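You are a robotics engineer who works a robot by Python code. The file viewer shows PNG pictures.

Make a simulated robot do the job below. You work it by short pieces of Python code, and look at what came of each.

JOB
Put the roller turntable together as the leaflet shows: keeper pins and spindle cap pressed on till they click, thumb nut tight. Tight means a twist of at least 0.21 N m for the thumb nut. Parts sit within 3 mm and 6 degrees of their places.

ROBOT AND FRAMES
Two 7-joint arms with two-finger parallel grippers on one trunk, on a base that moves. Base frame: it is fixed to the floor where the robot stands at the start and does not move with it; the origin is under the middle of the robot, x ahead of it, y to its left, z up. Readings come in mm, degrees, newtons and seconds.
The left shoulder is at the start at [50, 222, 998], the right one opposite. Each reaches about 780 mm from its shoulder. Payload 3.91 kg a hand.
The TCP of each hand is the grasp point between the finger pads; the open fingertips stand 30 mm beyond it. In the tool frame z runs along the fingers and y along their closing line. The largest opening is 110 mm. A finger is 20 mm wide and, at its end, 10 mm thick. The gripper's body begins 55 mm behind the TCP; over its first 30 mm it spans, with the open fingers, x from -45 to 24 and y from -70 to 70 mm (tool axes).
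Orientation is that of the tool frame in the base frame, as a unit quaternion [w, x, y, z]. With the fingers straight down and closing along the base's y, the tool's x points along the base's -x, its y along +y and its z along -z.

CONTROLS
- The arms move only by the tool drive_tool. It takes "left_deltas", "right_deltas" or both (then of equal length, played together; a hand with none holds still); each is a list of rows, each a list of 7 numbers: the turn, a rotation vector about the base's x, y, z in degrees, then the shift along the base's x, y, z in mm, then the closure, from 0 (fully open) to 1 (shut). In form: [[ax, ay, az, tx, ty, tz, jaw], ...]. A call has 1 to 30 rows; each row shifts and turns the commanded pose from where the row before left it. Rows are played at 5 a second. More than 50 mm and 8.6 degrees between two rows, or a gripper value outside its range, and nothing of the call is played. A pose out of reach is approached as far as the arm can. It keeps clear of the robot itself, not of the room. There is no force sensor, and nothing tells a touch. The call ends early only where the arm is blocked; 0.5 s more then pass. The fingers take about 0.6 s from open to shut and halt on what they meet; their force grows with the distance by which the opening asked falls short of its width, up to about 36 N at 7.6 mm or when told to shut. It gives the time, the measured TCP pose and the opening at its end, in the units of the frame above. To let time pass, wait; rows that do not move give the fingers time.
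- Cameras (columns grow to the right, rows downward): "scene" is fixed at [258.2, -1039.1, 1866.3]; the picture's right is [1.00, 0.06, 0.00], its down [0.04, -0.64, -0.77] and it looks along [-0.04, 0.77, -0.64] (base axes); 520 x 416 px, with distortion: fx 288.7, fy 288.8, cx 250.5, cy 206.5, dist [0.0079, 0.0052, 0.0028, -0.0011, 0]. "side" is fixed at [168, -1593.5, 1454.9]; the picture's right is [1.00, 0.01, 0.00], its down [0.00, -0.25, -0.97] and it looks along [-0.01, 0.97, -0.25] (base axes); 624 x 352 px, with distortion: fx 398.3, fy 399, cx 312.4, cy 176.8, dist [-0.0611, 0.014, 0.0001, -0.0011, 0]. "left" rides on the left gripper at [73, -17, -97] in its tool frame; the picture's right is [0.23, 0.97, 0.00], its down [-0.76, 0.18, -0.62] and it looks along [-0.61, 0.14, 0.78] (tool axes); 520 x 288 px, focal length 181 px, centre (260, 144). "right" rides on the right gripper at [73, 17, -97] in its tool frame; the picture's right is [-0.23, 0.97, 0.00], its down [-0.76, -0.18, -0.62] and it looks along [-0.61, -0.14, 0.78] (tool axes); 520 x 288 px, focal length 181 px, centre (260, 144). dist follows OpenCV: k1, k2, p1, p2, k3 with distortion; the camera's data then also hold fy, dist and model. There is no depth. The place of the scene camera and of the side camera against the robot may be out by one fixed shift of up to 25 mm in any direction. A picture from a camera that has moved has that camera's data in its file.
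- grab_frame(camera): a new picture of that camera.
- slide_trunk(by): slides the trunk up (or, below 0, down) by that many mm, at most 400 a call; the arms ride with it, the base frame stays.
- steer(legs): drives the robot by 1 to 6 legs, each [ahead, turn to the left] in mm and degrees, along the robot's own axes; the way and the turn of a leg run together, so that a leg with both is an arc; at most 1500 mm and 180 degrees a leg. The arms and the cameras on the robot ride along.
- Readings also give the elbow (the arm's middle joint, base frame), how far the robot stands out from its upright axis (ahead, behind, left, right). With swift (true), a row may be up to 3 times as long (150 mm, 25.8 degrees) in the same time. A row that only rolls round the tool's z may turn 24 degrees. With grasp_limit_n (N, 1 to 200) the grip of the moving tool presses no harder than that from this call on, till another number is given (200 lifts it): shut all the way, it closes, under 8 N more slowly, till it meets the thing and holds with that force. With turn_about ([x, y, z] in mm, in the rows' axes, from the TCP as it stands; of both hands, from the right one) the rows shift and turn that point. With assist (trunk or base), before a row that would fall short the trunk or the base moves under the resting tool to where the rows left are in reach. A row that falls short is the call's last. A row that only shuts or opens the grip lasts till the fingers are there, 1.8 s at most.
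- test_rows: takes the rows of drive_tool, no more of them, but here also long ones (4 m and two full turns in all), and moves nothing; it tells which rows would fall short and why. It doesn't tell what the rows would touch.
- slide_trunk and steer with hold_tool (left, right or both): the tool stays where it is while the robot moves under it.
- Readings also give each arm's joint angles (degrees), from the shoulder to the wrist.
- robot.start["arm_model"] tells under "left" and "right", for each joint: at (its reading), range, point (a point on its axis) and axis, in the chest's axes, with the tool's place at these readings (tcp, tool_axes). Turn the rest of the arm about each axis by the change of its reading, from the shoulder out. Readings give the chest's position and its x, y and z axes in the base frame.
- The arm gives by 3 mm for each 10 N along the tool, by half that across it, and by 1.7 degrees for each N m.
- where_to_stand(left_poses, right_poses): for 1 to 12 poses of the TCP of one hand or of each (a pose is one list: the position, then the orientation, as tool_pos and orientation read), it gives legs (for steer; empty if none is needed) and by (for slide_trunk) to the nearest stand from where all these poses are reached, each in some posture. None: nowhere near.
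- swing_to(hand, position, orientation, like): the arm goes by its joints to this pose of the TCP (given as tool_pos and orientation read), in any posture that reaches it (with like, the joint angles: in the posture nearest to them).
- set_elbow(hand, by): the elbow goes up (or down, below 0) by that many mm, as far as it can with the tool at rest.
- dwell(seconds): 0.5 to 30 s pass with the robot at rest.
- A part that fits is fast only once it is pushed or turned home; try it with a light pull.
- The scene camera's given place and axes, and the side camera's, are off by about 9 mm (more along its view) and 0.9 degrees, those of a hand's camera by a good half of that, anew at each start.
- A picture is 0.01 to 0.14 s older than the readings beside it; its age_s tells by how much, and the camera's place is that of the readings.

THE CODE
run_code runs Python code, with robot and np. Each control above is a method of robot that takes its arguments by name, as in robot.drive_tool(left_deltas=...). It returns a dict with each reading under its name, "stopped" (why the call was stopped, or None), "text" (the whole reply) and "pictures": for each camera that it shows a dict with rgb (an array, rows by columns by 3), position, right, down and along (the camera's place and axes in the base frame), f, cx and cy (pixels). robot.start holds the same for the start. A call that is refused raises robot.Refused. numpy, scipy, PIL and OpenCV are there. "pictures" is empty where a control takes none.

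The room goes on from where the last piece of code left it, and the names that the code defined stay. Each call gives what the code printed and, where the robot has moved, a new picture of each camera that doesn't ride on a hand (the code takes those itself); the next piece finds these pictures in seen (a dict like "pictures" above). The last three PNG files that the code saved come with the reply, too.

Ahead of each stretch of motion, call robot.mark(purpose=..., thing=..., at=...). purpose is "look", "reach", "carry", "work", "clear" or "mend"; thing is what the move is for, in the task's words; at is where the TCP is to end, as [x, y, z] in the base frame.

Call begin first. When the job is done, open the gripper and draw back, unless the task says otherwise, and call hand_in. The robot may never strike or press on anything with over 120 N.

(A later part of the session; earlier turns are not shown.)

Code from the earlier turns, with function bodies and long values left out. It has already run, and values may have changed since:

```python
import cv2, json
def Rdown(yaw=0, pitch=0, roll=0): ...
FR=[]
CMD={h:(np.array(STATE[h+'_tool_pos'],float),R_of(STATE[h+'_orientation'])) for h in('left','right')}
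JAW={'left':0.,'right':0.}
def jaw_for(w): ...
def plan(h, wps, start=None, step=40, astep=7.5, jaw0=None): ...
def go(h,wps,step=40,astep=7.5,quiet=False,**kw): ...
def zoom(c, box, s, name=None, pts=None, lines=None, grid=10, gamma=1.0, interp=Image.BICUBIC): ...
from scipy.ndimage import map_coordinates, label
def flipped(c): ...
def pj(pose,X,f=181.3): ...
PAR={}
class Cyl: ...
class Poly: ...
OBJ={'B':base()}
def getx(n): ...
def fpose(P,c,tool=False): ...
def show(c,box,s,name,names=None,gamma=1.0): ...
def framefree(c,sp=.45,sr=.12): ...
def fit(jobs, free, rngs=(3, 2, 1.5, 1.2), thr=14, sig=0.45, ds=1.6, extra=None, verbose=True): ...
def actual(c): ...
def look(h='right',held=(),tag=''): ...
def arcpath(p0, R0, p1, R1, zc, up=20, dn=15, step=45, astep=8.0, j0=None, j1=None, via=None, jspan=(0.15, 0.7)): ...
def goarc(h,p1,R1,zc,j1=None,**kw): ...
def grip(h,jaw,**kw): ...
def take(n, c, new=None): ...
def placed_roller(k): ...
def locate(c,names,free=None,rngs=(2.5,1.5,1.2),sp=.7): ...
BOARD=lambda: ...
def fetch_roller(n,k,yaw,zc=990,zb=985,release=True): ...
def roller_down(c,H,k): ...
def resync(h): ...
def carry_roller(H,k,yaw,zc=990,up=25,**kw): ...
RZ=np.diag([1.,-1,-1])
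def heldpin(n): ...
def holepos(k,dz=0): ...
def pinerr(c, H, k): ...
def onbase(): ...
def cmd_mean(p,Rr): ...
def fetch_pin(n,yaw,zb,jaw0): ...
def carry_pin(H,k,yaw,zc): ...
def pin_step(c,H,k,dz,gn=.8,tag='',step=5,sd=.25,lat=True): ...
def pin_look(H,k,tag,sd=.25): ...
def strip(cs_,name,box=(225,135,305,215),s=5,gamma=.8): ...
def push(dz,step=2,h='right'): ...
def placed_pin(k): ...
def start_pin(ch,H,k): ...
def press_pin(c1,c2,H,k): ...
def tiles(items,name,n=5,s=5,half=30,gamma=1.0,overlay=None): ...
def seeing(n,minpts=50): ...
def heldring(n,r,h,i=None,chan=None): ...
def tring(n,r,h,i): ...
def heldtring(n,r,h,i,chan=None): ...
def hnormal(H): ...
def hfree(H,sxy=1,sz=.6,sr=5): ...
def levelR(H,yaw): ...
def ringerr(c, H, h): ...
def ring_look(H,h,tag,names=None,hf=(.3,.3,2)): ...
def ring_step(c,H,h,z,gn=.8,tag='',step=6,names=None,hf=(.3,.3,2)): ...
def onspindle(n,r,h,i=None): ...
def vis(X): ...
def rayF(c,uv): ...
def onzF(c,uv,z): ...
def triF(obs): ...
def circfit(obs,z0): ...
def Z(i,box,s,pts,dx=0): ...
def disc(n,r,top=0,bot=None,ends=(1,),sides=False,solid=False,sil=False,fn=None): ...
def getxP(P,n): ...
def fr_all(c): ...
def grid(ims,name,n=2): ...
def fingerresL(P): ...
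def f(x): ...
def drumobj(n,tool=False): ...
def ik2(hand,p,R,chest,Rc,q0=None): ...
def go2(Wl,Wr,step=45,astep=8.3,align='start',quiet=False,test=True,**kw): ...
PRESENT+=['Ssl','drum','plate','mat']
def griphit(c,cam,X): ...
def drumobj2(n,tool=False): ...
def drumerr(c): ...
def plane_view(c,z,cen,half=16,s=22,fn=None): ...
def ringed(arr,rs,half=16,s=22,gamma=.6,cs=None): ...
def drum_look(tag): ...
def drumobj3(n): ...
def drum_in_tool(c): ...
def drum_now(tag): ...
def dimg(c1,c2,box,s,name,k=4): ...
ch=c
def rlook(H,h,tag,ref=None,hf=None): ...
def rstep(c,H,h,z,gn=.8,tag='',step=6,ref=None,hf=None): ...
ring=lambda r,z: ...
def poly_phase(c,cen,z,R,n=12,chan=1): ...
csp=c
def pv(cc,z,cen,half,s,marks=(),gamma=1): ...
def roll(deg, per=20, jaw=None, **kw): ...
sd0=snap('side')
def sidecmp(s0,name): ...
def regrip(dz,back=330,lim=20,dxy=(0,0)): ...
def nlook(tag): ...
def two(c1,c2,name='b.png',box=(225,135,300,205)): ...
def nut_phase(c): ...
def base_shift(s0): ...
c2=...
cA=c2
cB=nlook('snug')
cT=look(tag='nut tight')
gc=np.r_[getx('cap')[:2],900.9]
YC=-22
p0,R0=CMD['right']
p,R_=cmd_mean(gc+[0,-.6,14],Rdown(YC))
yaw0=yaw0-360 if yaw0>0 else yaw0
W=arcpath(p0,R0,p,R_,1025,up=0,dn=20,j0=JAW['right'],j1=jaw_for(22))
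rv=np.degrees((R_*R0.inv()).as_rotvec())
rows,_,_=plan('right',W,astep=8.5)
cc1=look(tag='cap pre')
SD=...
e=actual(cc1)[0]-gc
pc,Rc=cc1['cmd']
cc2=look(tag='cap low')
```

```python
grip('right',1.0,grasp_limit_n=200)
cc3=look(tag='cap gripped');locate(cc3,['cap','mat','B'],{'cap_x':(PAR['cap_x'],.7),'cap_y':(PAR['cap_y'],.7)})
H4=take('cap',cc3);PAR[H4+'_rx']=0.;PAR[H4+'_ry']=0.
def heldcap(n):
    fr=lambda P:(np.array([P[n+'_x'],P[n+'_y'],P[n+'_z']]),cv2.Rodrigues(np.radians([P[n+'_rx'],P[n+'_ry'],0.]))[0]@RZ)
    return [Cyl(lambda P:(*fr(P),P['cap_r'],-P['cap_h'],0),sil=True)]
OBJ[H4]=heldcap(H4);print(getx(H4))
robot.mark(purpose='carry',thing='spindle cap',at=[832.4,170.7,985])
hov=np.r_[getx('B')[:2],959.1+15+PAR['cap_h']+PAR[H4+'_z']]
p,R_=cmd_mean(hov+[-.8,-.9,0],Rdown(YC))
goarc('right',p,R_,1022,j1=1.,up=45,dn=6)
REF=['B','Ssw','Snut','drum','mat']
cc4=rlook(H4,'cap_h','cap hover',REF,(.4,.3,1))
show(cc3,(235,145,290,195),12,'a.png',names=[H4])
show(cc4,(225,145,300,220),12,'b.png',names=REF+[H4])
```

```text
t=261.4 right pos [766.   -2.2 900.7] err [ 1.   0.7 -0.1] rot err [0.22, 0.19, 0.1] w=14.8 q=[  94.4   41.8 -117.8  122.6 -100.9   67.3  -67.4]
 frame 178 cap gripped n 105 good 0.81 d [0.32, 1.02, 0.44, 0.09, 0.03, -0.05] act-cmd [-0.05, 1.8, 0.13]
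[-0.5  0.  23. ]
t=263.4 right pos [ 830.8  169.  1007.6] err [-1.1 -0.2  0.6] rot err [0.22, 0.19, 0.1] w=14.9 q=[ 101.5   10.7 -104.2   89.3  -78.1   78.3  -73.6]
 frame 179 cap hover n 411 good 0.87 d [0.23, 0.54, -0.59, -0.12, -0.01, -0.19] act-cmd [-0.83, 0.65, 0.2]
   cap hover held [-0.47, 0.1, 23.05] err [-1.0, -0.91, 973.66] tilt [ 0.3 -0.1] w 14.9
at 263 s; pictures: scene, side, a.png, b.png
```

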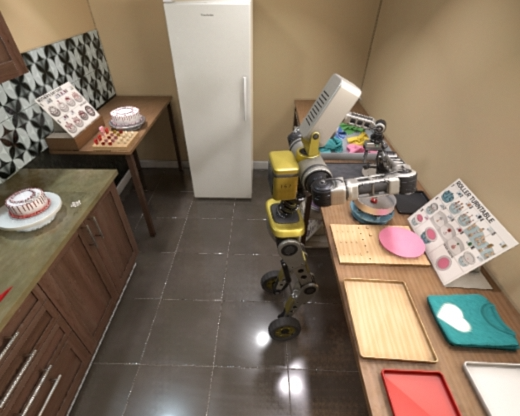

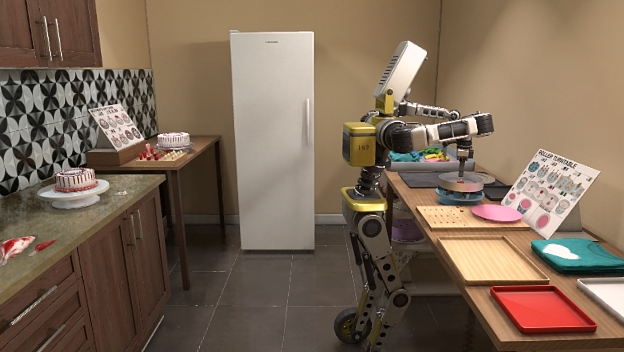

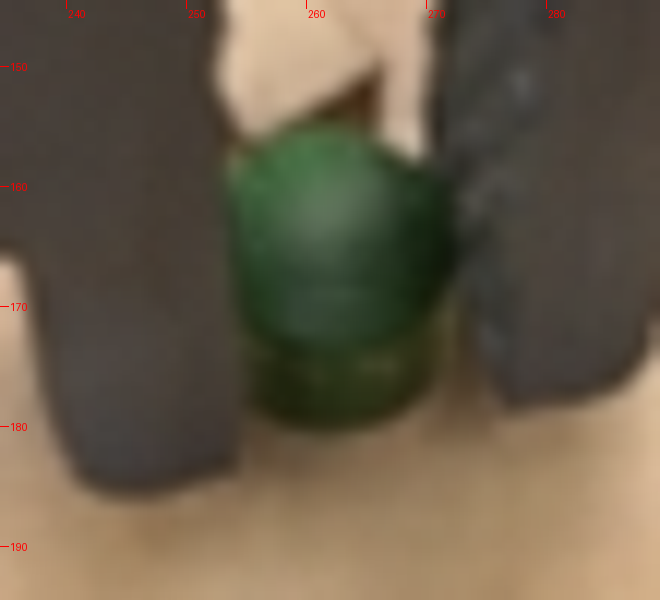

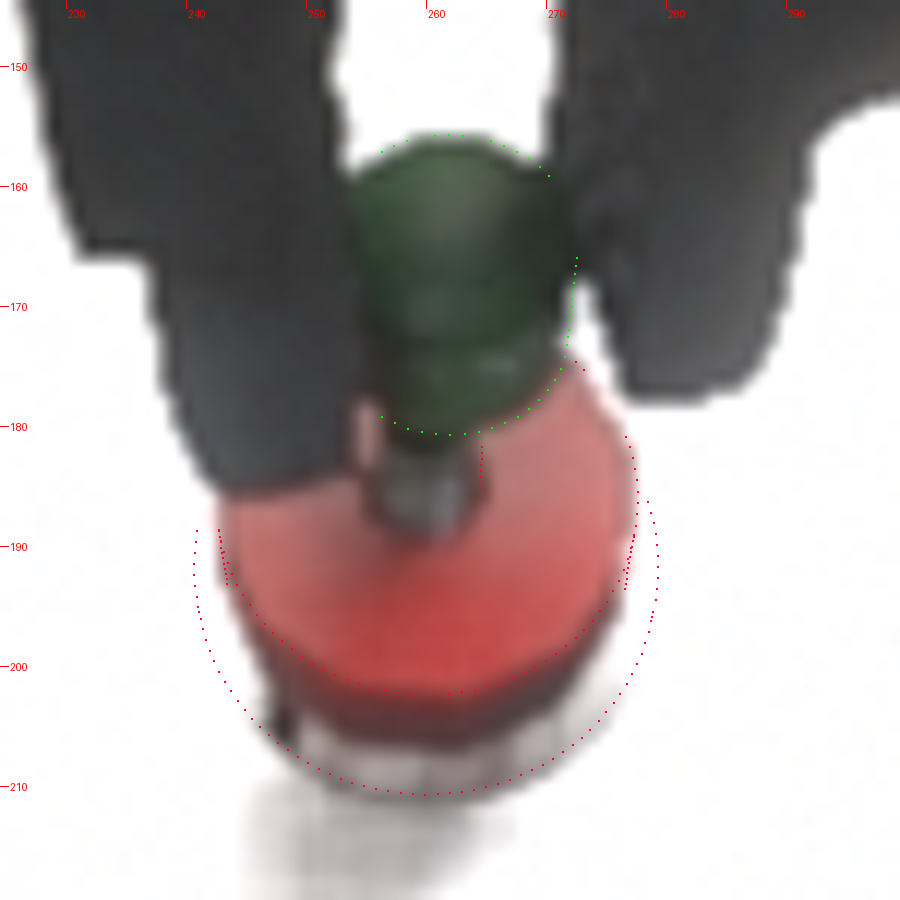

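```python
c=rstep(cc4,H4,'cap_h',961.0,gn=.35,tag='cap low',step=7,ref=REF,hf=(.2,.2,.5));cc5=c
d,_=ringerr(c,H4,'cap_h')
if np.hypot(*d[:2])>.4: c=rstep(c,H4,'cap_h',959.8,gn=.6,tag='cap tip',step=3,ref=REF,hf=(.2,.2,.5));cc5=c
show(c,(225,145,300,220),12,'b.png',names=REF+[H4])
```

```text
frame 180 cap low n 363 good 0.86 d [0.02, 0.53, -0.07, -0.09, 0.01, -0.16] act-cmd [0.43, 1.37, -0.01]
   cap low held [-0.45, 0.08, 23.06] err [0.59, 0.13, 960.79] tilt [ 0.2 -0.1] w 14.9
 frame 181 cap tip n 363 good 0.85 d [0.09, 0.47, -0.07, -0.11, 0.02, -0.19] act-cmd [0.9, 1.2, -0.11]
   cap tip held [-0.45, 0.09, 23.06] err [0.72, -0.12, 959.7] tilt [ 0.2 -0. ] w 14.9
at 265 s; pictures: scene, side, b.png
```

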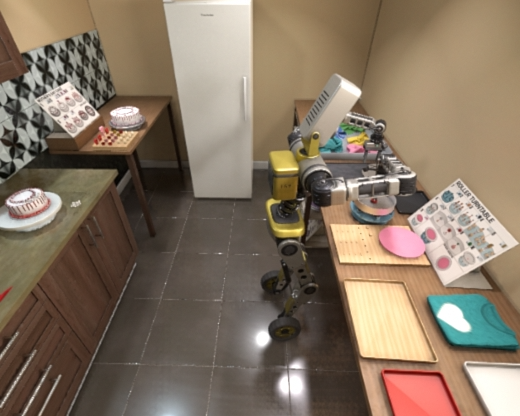

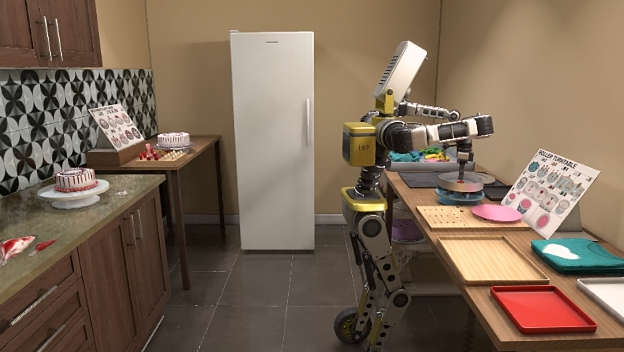

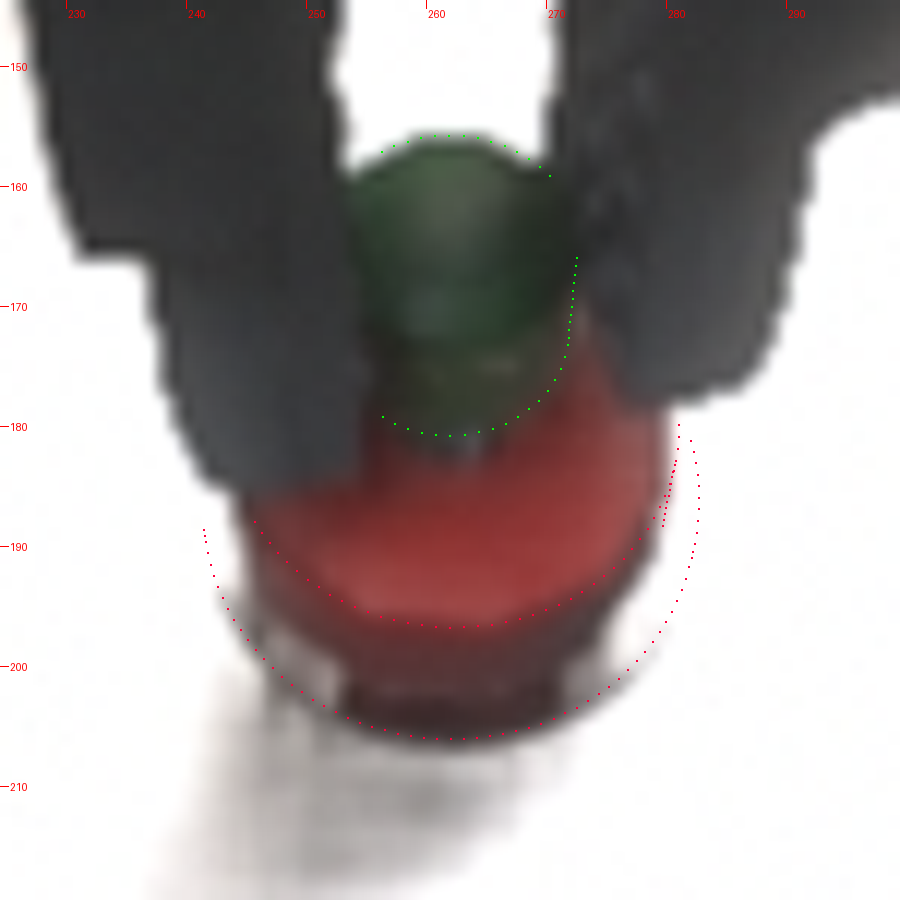

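```python
pc,Rc=cc5['cmd']
robot.mark(purpose='work',thing='spindle cap',at=[832.4,170.7,985])
go('right',[(pc+[-.7,.05,-.3],Rc),(pc+[-.65,.05,-5],Rc,None,1.6)],quiet=True)
c=rlook(H4,'cap_h','cap on',REF,(.2,.4,.5));cc6=c
show(c,(225,145,300,220),12,'b.png',names=REF+[H4])
```

```text
frame 182 cap on n 340 good 0.9 d [0.58, 0.14, -0.23, -0.1, -0.07, -0.14] act-cmd [0.52, 1.44, 0.08]
   cap on held [-0.45, 0.08, 23.06] err [-0.31, 0.15, 954.88] tilt [ 0.2 -0. ] w 14.9
at 266 s; pictures: scene, side, b.png
```

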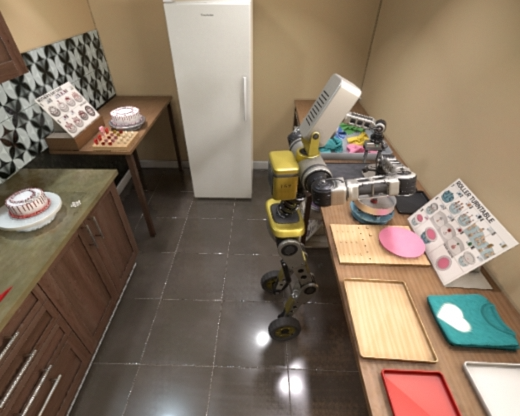

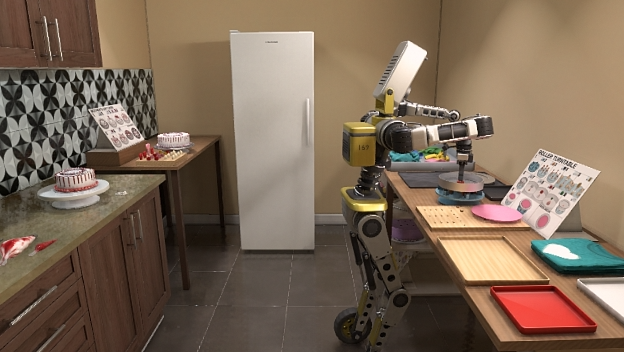

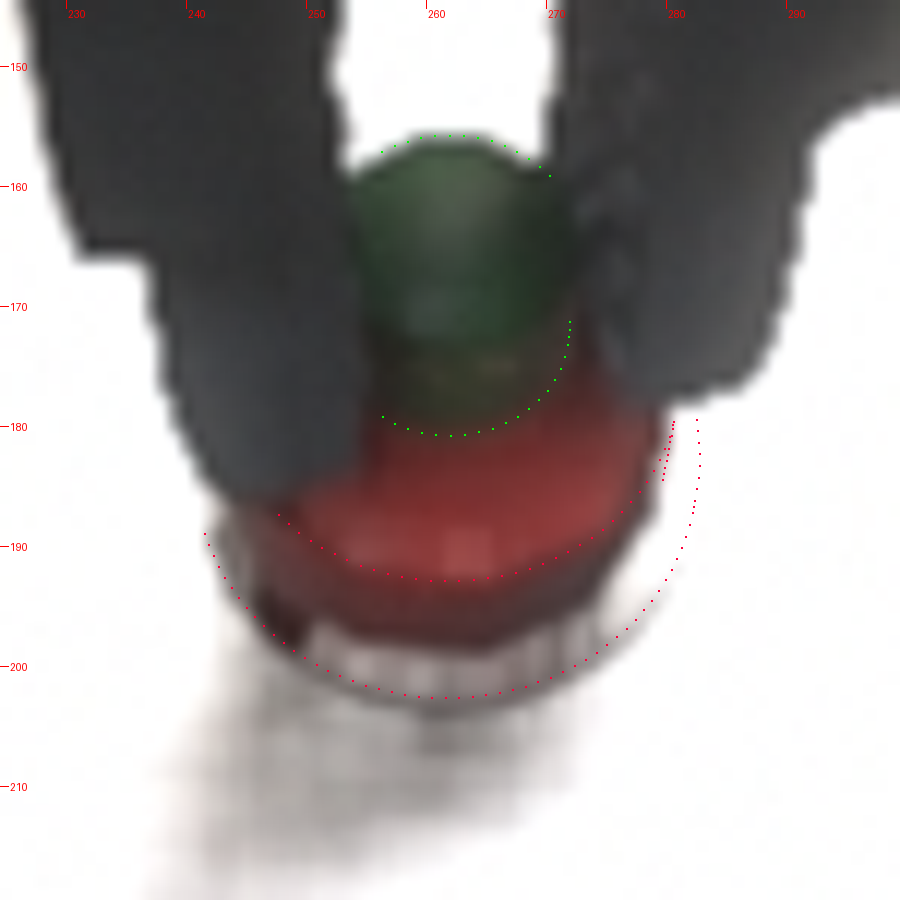

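```python
log=[]
for i in range(6):
    pc,Rc=CMD['right'];go('right',[(pc+[.05,0,-3.2],Rc,None,1.6)],quiet=True)
    c=rlook(H4,'cap_h','cap press',REF,(.2,.6,.5));df=(actual(c)[0]-c['cmd'][0])[2];log.append((round(ringerr(c,H4,'cap_h')[0][2],2),round(df/.3)))
    if df>7.5: break
cc7=c;print(log)
show(c,(225,145,300,220),12,'b.png',names=REF+[H4])
```

```text
frame 183 cap press n 341 good 0.88 d [0.48, 0.89, -0.11, -0.11, -0.05, -0.18] act-cmd [0.3, 1.46, 1.91]
   cap press held [-0.46, 0.09, 23.06] err [-0.4, 0.19, 953.52] tilt [ 0.1 -0.1] w 14.9
 frame 184 cap press n 335 good 0.87 d [0.88, 0.89, 0.4, -0.07, -0.07, -0.09] act-cmd [0.45, 1.72, 3.98]
   cap press held [-0.46, 0.09, 23.06] err [-0.08, 0.48, 952.4] tilt [-0.1 -0.1] w 14.9
 frame 185 cap press n 330 good 0.89 d [0.79, 1.05, 0.1, -0.02, -0.07, -0.05] act-cmd [0.35, 1.71, 7.18]
   cap press held [-0.47, 0.09, 23.06] err [-0.05, 0.47, 952.38] tilt [-0.2 -0.1] w 14.8
 frame 186 cap press n 330 good 0.88 d [0.88, 1.07, 0.11, -0.07, -0.1, -0.05] act-cmd [0.37, 1.7, 10.37]
   cap press held [-0.46, 0.09, 23.12] err [0.03, 0.48, 952.33] tilt [-0.3 -0.1] w 14.8
[(np.float64(953.52), 6), (np.float64(952.4), 13), (np.float64(952.38), 24), (np.float64(952.33), 35)]
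at 269 s; pictures: scene, side, b.png
```

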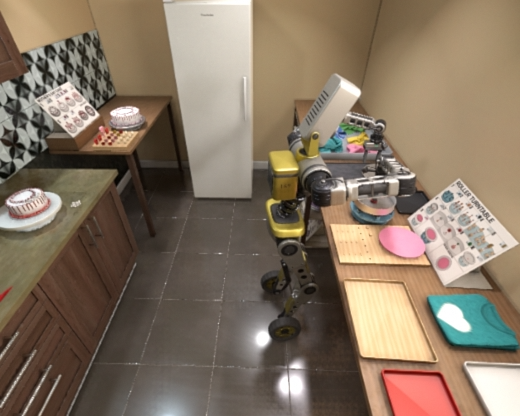

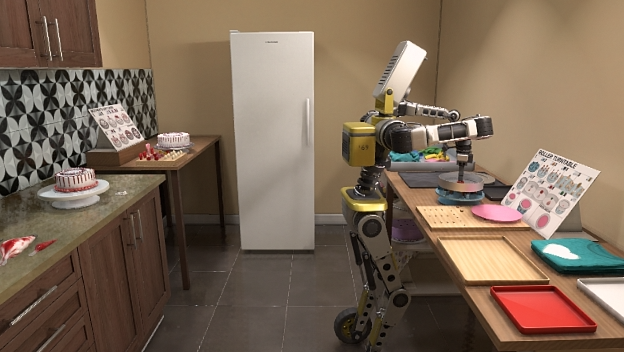

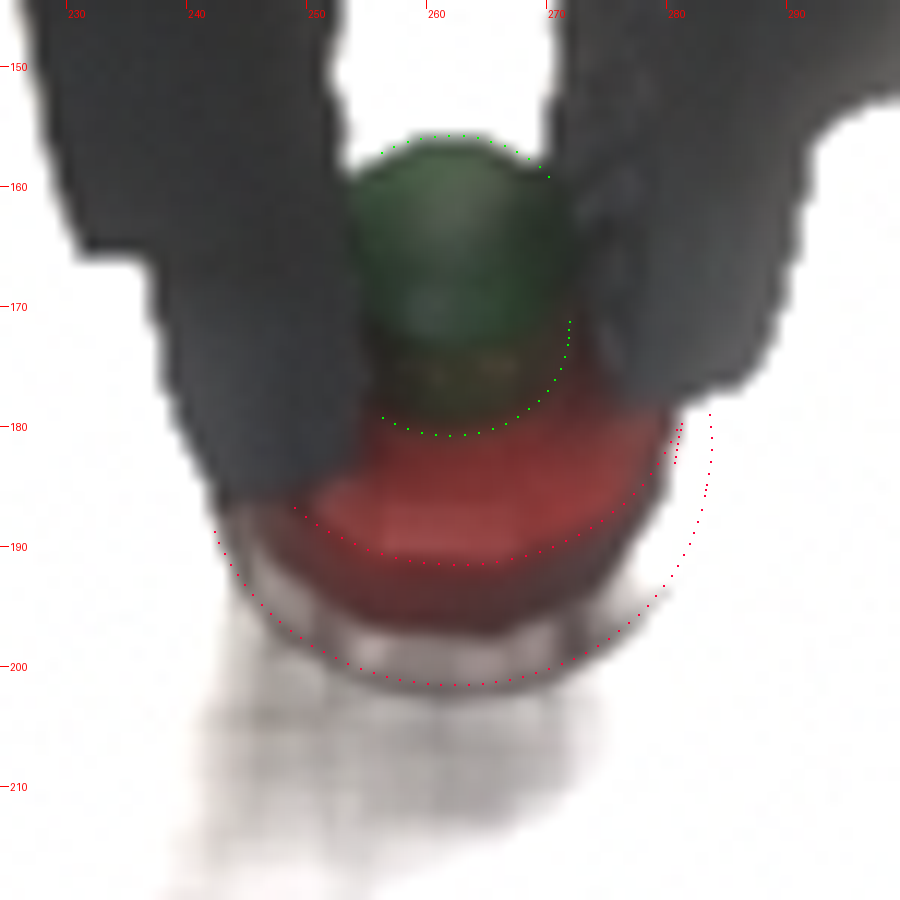

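```python
pc,Rc=CMD['right'];go('right',[(pc+[0,0,10.2],Rc,None,5),(pc+[0,0,12.6],Rc,None,1.2)],quiet=True)
c=rlook(H4,'cap_h','cap pull',REF,(.2,.6,.5));cc8=c
show(c,(225,145,300,220),12,'b.png',names=REF+[H4])
```

```text
frame 187 cap pull n 329 good 0.89 d [0.99, 0.91, -0.24, -0.09, -0.08, -0.12] act-cmd [0.61, 1.79, -2.19]
   cap pull held [-0.47, 0.09, 23.12] err [0.05, 0.53, 952.36] tilt [ 0.1 -0.1] w 14.8
at 271 s; pictures: scene, side, b.png
```

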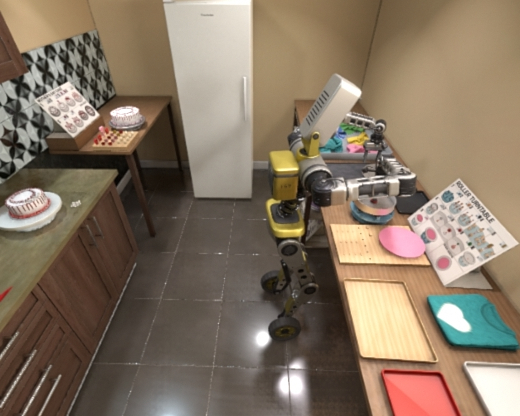

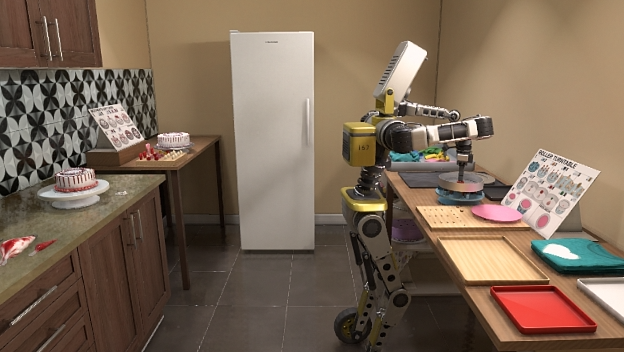

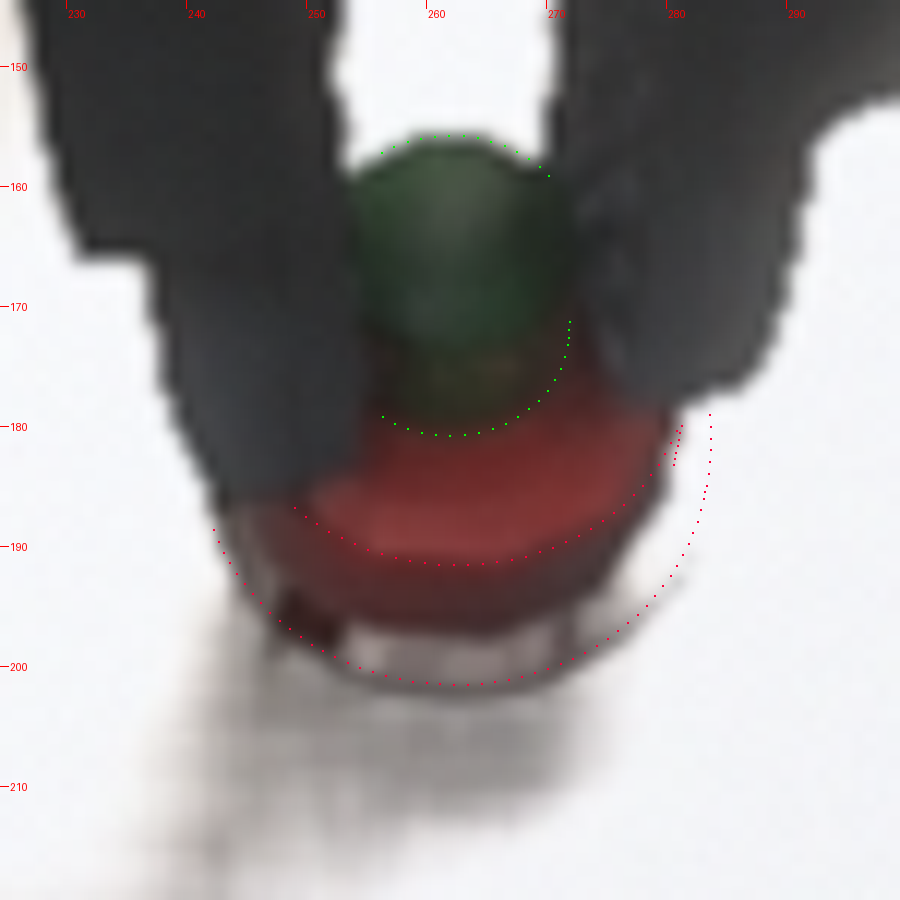

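```python
cp=look('left',tag='plate')
zoom(cp,(0,0,520,288),2.8,'a.png',grid=50)
show(cp,(290,80,520,288),5,'b.png',names=['plate'],gamma=.8)
zoom(seen['scene']|{'hand':'scene'},(320,140,450,215),10,'c.png',grid=10)
print(getx('plate'),PAR['pl_r'],PAR['pl_i'],[k for k in PAR if k.startswith(('pl','mat'))])
```

```text
[1027.7  552.9  866.1] 136.33842195239802 101.86256165231805 ['plate_x', 'plate_y', 'plate_z', 'pl_r', 'pl_h', 'pl_i', 'mat_x', 'mat_y', 'mat_z', 'mat_rx', 'mat_ry', 'mat_r', 'mat_h']
at 271 s; pictures: a.png, b.png, c.png
```

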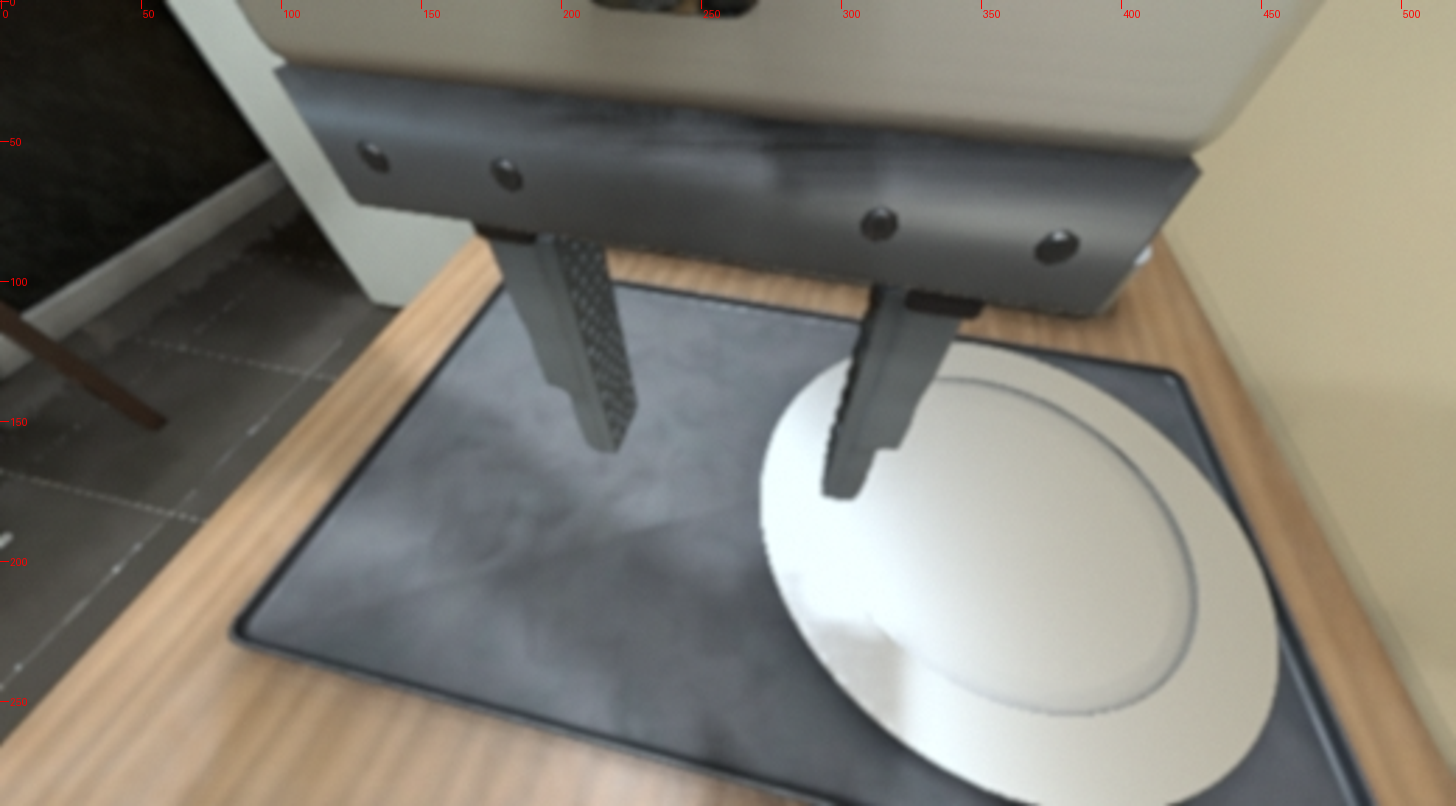

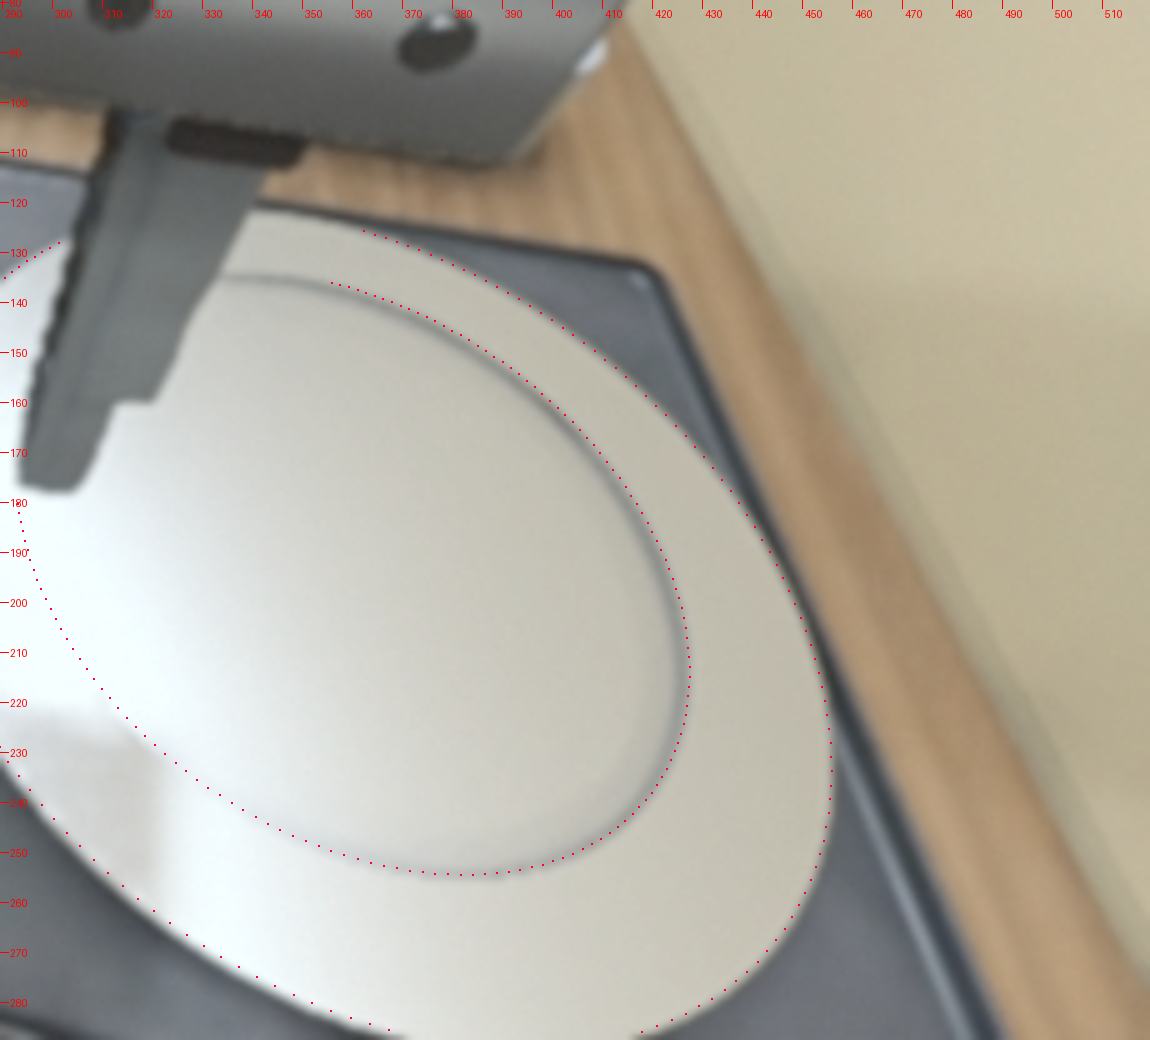

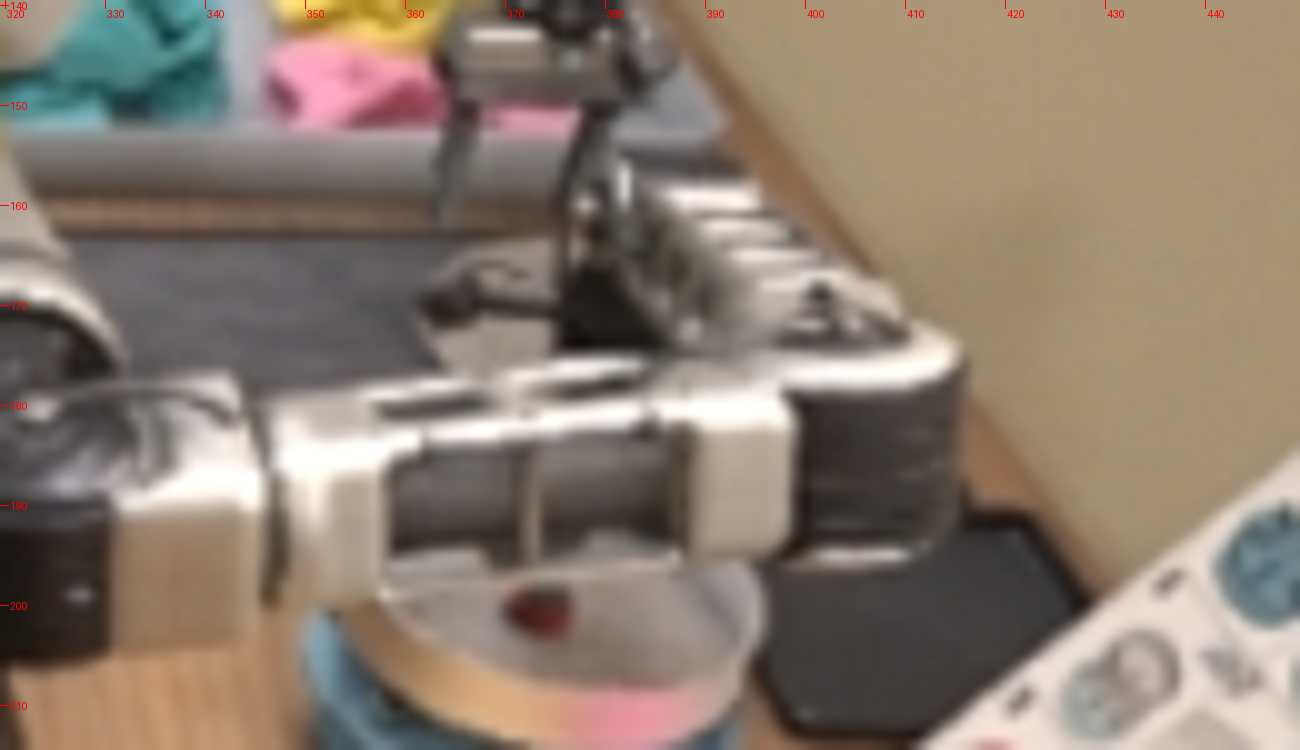

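```python
def plate_px(c):
    try:
        ps=fpose(PAR,c)
    except Exception as e: return None
    a=np.linspace(0,2*np.pi,60);X=np.c_[PAR['plate_x']+136*np.cos(a),PAR['plate_y']+136*np.sin(a),np.full(60,866.)]
    cam=np.array(c['position']);al=np.array(c['along']);z=(X-cam)@al;uv=pj(ps,X);m=(z>30)&(uv[:,0]>0)&(uv[:,0]<520)&(uv[:,1]>0)&(uv[:,1]<288)
    return m.mean(),uv[m]
L=[]
for c in FR:
    if c['hand'] in('left','right'):
        q=plate_px(c)
        if q and q[0]>.5: L.append((c['id'],c['hand'],c['tag'],round(q[0],2),np.round(c['position']).tolist(),np.ptp(q[1],axis=0).round().tolist()))
for l in L: print(l)
zoom(csp,(0,85,130,240),7,'a.png',gamma=.7)
```

```text
(0, 'left', '', np.float64(1.0), [580.0, 227.0, 1513.0], [61.0, 47.0])
(1, 'right', '', np.float64(1.0), [585.0, -29.0, 1490.0], [89.0, 70.0])
(4, 'right', 'base', np.float64(0.67), [670.0, 208.0, 1117.0], [119.0, 98.0])
(5, 'left', '', np.float64(1.0), [580.0, 227.0, 1513.0], [61.0, 47.0])
(71, 'right', 'pre pin0', np.float64(1.0), [666.0, 20.0, 1013.0], [141.0, 41.0])
(72, 'right', 'grasp pin0', np.float64(0.55), [666.0, 20.0, 996.0], [142.0, 31.0])
(73, 'right', 'hover', np.float64(1.0), [679.0, 103.0, 1068.0], [127.0, 52.0])
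(74, 'right', 'low', np.float64(1.0), [678.0, 102.0, 1061.0], [129.0, 51.0])
(75, 'right', 'in', np.float64(1.0), [678.0, 103.0, 1056.0], [131.0, 51.0])
(76, 'right', 'home', np.float64(1.0), [678.0, 103.0, 1048.0], [133.0, 50.0])
(77, 'right', 'pull', np.float64(1.0), [679.0, 103.0, 1050.0], [133.0, 50.0])
(80, 'right', 'hover', np.float64(0.9), [841.0, 199.0, 1069.0], [176.0, 99.0])
(81, 'right', 'low', np.float64(0.85), [842.0, 197.0, 1059.0], [173.0, 99.0])
(82, 'right', 'in', np.float64(0.83), [842.0, 196.0, 1054.0], [172.0, 98.0])
(83, 'right', 'home', np.float64(0.82), [841.0, 195.0, 1049.0], [171.0, 98.0])
(84, 'right', 'pull', np.float64(0.82), [842.0, 196.0, 1050.0], [172.0, 99.0])
(85, 'right', 'hard', np.float64(0.8), [842.0, 196.0, 1046.0], [169.0, 98.0])
(86, 'right', 'pre ww', np.float64(0.52), [733.0, -15.0, 1016.0], [100.0, 17.0])
(96, 'right', 'lifted ww', np.float64(1.0), [728.0, 21.0, 1099.0], [96.0, 40.0])
(97, 'right', 'hover ww', np.float64(1.0), [732.0, 128.0, 1062.0], [113.0, 77.0])
(98, 'right', 'on thread', np.float64(1.0), [732.0, 125.0, 1035.0], [119.0, 76.0])
(99, 'right', 'centred', np.float64(1.0), [732.0, 126.0, 1035.0], [119.0, 76.0])
(100, 'right', 'past shoulder', np.float64(1.0), [731.0, 127.0, 1025.0], [121.0, 76.0])
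(101, 'right', 'down', np.float64(1.0), [731.0, 125.0, 1010.0], [124.0, 75.0])
(102, 'right', 'ww released', np.float64(1.0), [731.0, 125.0, 1010.0], [124.0, 75.0])
(105, 'right', 'hover sleeve', np.float64(0.52), [760.0, 190.0, 1111.0], [99.0, 119.0])
(108, 'left', '', np.float64(1.0), [621.0, 263.0, 1512.0], [61.0, 49.0])
(113, 'left', 'drum hover', np.float64(1.0), [750.0, 97.0, 1109.0], [128.0, 67.0])
(114, 'left', 'drum low', np.float64(1.0), [750.0, 97.0, 1078.0], [136.0, 66.0])
(115, 'left', 'drum down', np.float64(1.0), [750.0, 96.0, 1070.0], [136.0, 66.0])
(116, 'left', 'drum eased', np.float64(1.0), [749.0, 96.0, 1070.0], [136.0, 66.0])
(117, 'left', 'drum released', np.float64(1.0), [752.0, 97.0, 1068.0], [140.0, 65.0])
(119, 'left', 'drum tilted again', np.float64(1.0), [752.0, 97.0, 1068.0], [141.0, 65.0])
(126, 'left', 'after nudge', np.float64(1.0), [753.0, 99.0, 1067.0], [141.0, 65.0])
(128, 'left', 'after nudge 2', np.float64(1.0), [753.0, 99.0, 1067.0], [140.0, 66.0])
(130, 'right', 'sw hover', np.float64(0.53), [757.0, 187.0, 1119.0], [99.0, 118.0])
(140, 'right', 'nut hover', np.float64(1.0), [789.0, 111.0, 1108.0], [102.0, 49.0])
(141, 'right', 'nut low', np.float64(1.0), [789.0, 111.0, 1091.0], [105.0, 48.0])
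(142, 'right', 'nut tip', np.float64(1.0), [788.0, 108.0, 1091.0], [105.0, 48.0])
(143, 'right', 'nut on', np.float64(1.0), [788.0, 110.0, 1084.0], [106.0, 48.0])
(144, 'right', 'nut down', np.float64(1.0), [788.0, 108.0, 1080.0], [106.0, 47.0])
(145, 'right', 'nut down', np.float64(1.0), [787.0, 110.0, 1077.0], [107.0, 47.0])
(146, 'right', 'nut down', np.float64(1.0), [790.0, 110.0, 1074.0], [108.0, 47.0])
(147, 'right', 'nut down', np.float64(1.0), [790.0, 110.0, 1074.0], [108.0, 47.0])
(151, 'right', 'turn 330', np.float64(1.0), [825.0, 97.0, 1073.0], [114.0, 51.0])
(153, 'right', 'regrip 1', np.float64(1.0), [789.0, 109.0, 1074.0], [108.0, 47.0])
(154, 'right', 'turn 660', np.float64(1.0), [823.0, 96.0, 1073.0], [114.0, 50.0])
(155, 'right', 'regrip 2', np.float64(1.0), [788.0, 109.0, 1072.0], [108.0, 46.0])
(156, 'right', 'turn 990', np.float64(1.0), [825.0, 97.0, 1070.0], [115.0, 50.0])
(159, 'right', 'regrip 3', np.float64(1.0), [788.0, 108.0, 1071.0], [108.0, 47.0])
(162, 'right', 'turn 1320', np.float64(1.0), [825.0, 96.0, 1070.0], [115.0, 50.0])
(164, 'right', 'regrip 4', np.float64(1.0), [788.0, 108.0, 1069.0], [108.0, 46.0])
(188, 'left', 'plate', np.float64(0.97), [898.0, 396.0, 1128.0], [183.0, 166.0])
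at 271 s; pictures: a.png
```

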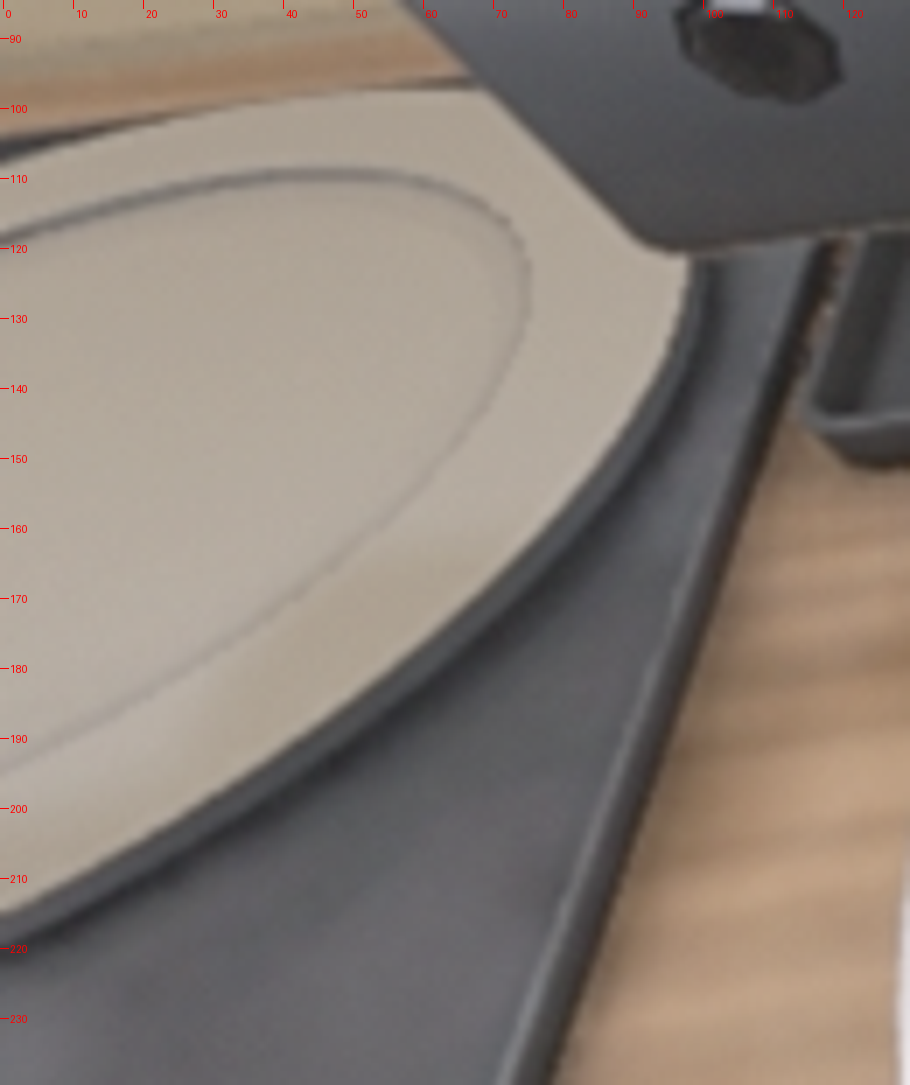

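```python
import io
def zprofile(c,r,angs,zs):
    im=flipped(c).astype(float).mean(2);a=np.radians(angs)
    X=np.stack([np.repeat(PAR['plate_x']+r*np.cos(a),len(zs)),np.repeat(PAR['plate_y']+r*np.sin(a),len(zs)),np.tile(zs,len(a))],-1);uv=pj(fpose(PAR,c),X)
    return map_coordinates(im,[uv[:,1],uv[:,0]],order=3).reshape(len(a),len(zs))
fit([(csp,['plate']),(ch,['plate']),(FR[80],['plate']),(FR[97],['plate']),(FR[101],['plate']),(FR[73],['plate'])],{k:(PAR[k],3) for k in('plate_x','plate_y','plate_z','pl_r','pl_i')},rngs=(2,1.5,1.2),thr=8,ds=1.5)
print(getx('plate'),PAR['pl_r'],PAR['pl_i'])
zs=np.arange(874,838,-1.)
for c,angs in((csp,np.arange(222,262,2.)),(FR[101],np.arange(215,255,2.))):
    print(c['id'],'near edge');print([(int(z),int(v)) for z,v in zip(zs,zprofile(c,PAR['pl_r'],angs,zs).mean(0))])
zs=np.arange(874,854,-1.)
for c,angs in((csp,np.arange(0,25,1.)),(FR[101],np.arange(30,70,2.)),(cp,np.arange(10,60,2.))):
    print(c['id'],'recess far');print([(int(z),int(v)) for z,v in zip(zs,zprofile(c,PAR['pl_i'],angs,zs).mean(0))])
zoom(FR[101],tuple(int(v) for v in np.r_[plate_px(FR[101])[1].min(0)-[8,8],plate_px(FR[101])[1].max(0)+[25,25]].clip(0,520)),8,'a.png',gamma=.7)
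zoom(FR[80],tuple(int(v) for v in np.r_[plate_px(FR[80])[1].min(0)-[8,8],plate_px(FR[80])[1].max(0)+[25,25]].clip(0,520)),6,'b.png',gamma=.7)
pv(cp,853,(900,540),330,1.5,gamma=.7).save('c.png')
```

```text
n 1142 med 0.1
[1027.   552.4  866.6] 135.80879398598358 101.46916540859559
135 near edge
[(874, 136), (873, 136), (872, 136), (871, 137), (870, 139), (869, 141), (868, 133), (867, 106), (866, 71), (865, 50), (864, 47), (863, 50), (862, 50), (861, 46), (860, 38), (859, 29), (858, 25), (857, 25), (856, 27), (855, 30), (854, 33), (853, 36), (852, 40), (851, 43), (850, 46), (849, 49), (848, 51), (847, 53), (846, 55), (845, 56), (844, 57), (843, 58), (842, 60), (841, 60), (840, 60), (839, 60)]
101 near edge
[(874, 188), (873, 188), (872, 189), (871, 191), (870, 194), (869, 193), (868, 181), (867, 151), (866, 114), (865, 89), (864, 80), (863, 81), (862, 81), (861, 76), (860, 66), (859, 55), (858, 48), (857, 47), (856, 49), (855, 54), (854, 62), (853, 72), (852, 81), (851, 88), (850, 93), (849, 97), (848, 101), (847, 104), (846, 108), (845, 110), (844, 110), (843, 109), (842, 106), (841, 104), (840, 101), (839, 99)]
135 recess far
[(874, 131), (873, 131), (872, 131), (871, 132), (870, 133), (869, 133), (868, 130), (867, 120), (866, 104), (865, 90), (864, 85), (863, 90), (862, 102), (861, 114), (860, 122), (859, 125), (858, 126), (857, 127), (856, 127), (855, 129)]
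101 recess far
[(874, 142), (873, 165), (872, 180), (871, 186), (870, 187), (869, 184), (868, 176), (867, 161), (866, 141), (865, 124), (864, 119), (863, 128), (862, 146), (861, 163), (860, 175), (859, 180), (858, 182), (857, 182), (856, 182), (855, 181)]
188 recess far
[(874, 170), (873, 171), (872, 171), (871, 172), (870, 171), (869, 168), (868, 162), (867, 151), (866, 138), (865, 128), (864, 124), (863, 126), (862, 133), (861, 142), (860, 150), (859, 157), (858, 161), (857, 164), (856, 166), (855, 166)]
at 271 s; pictures: a.png, b.png, c.png
```

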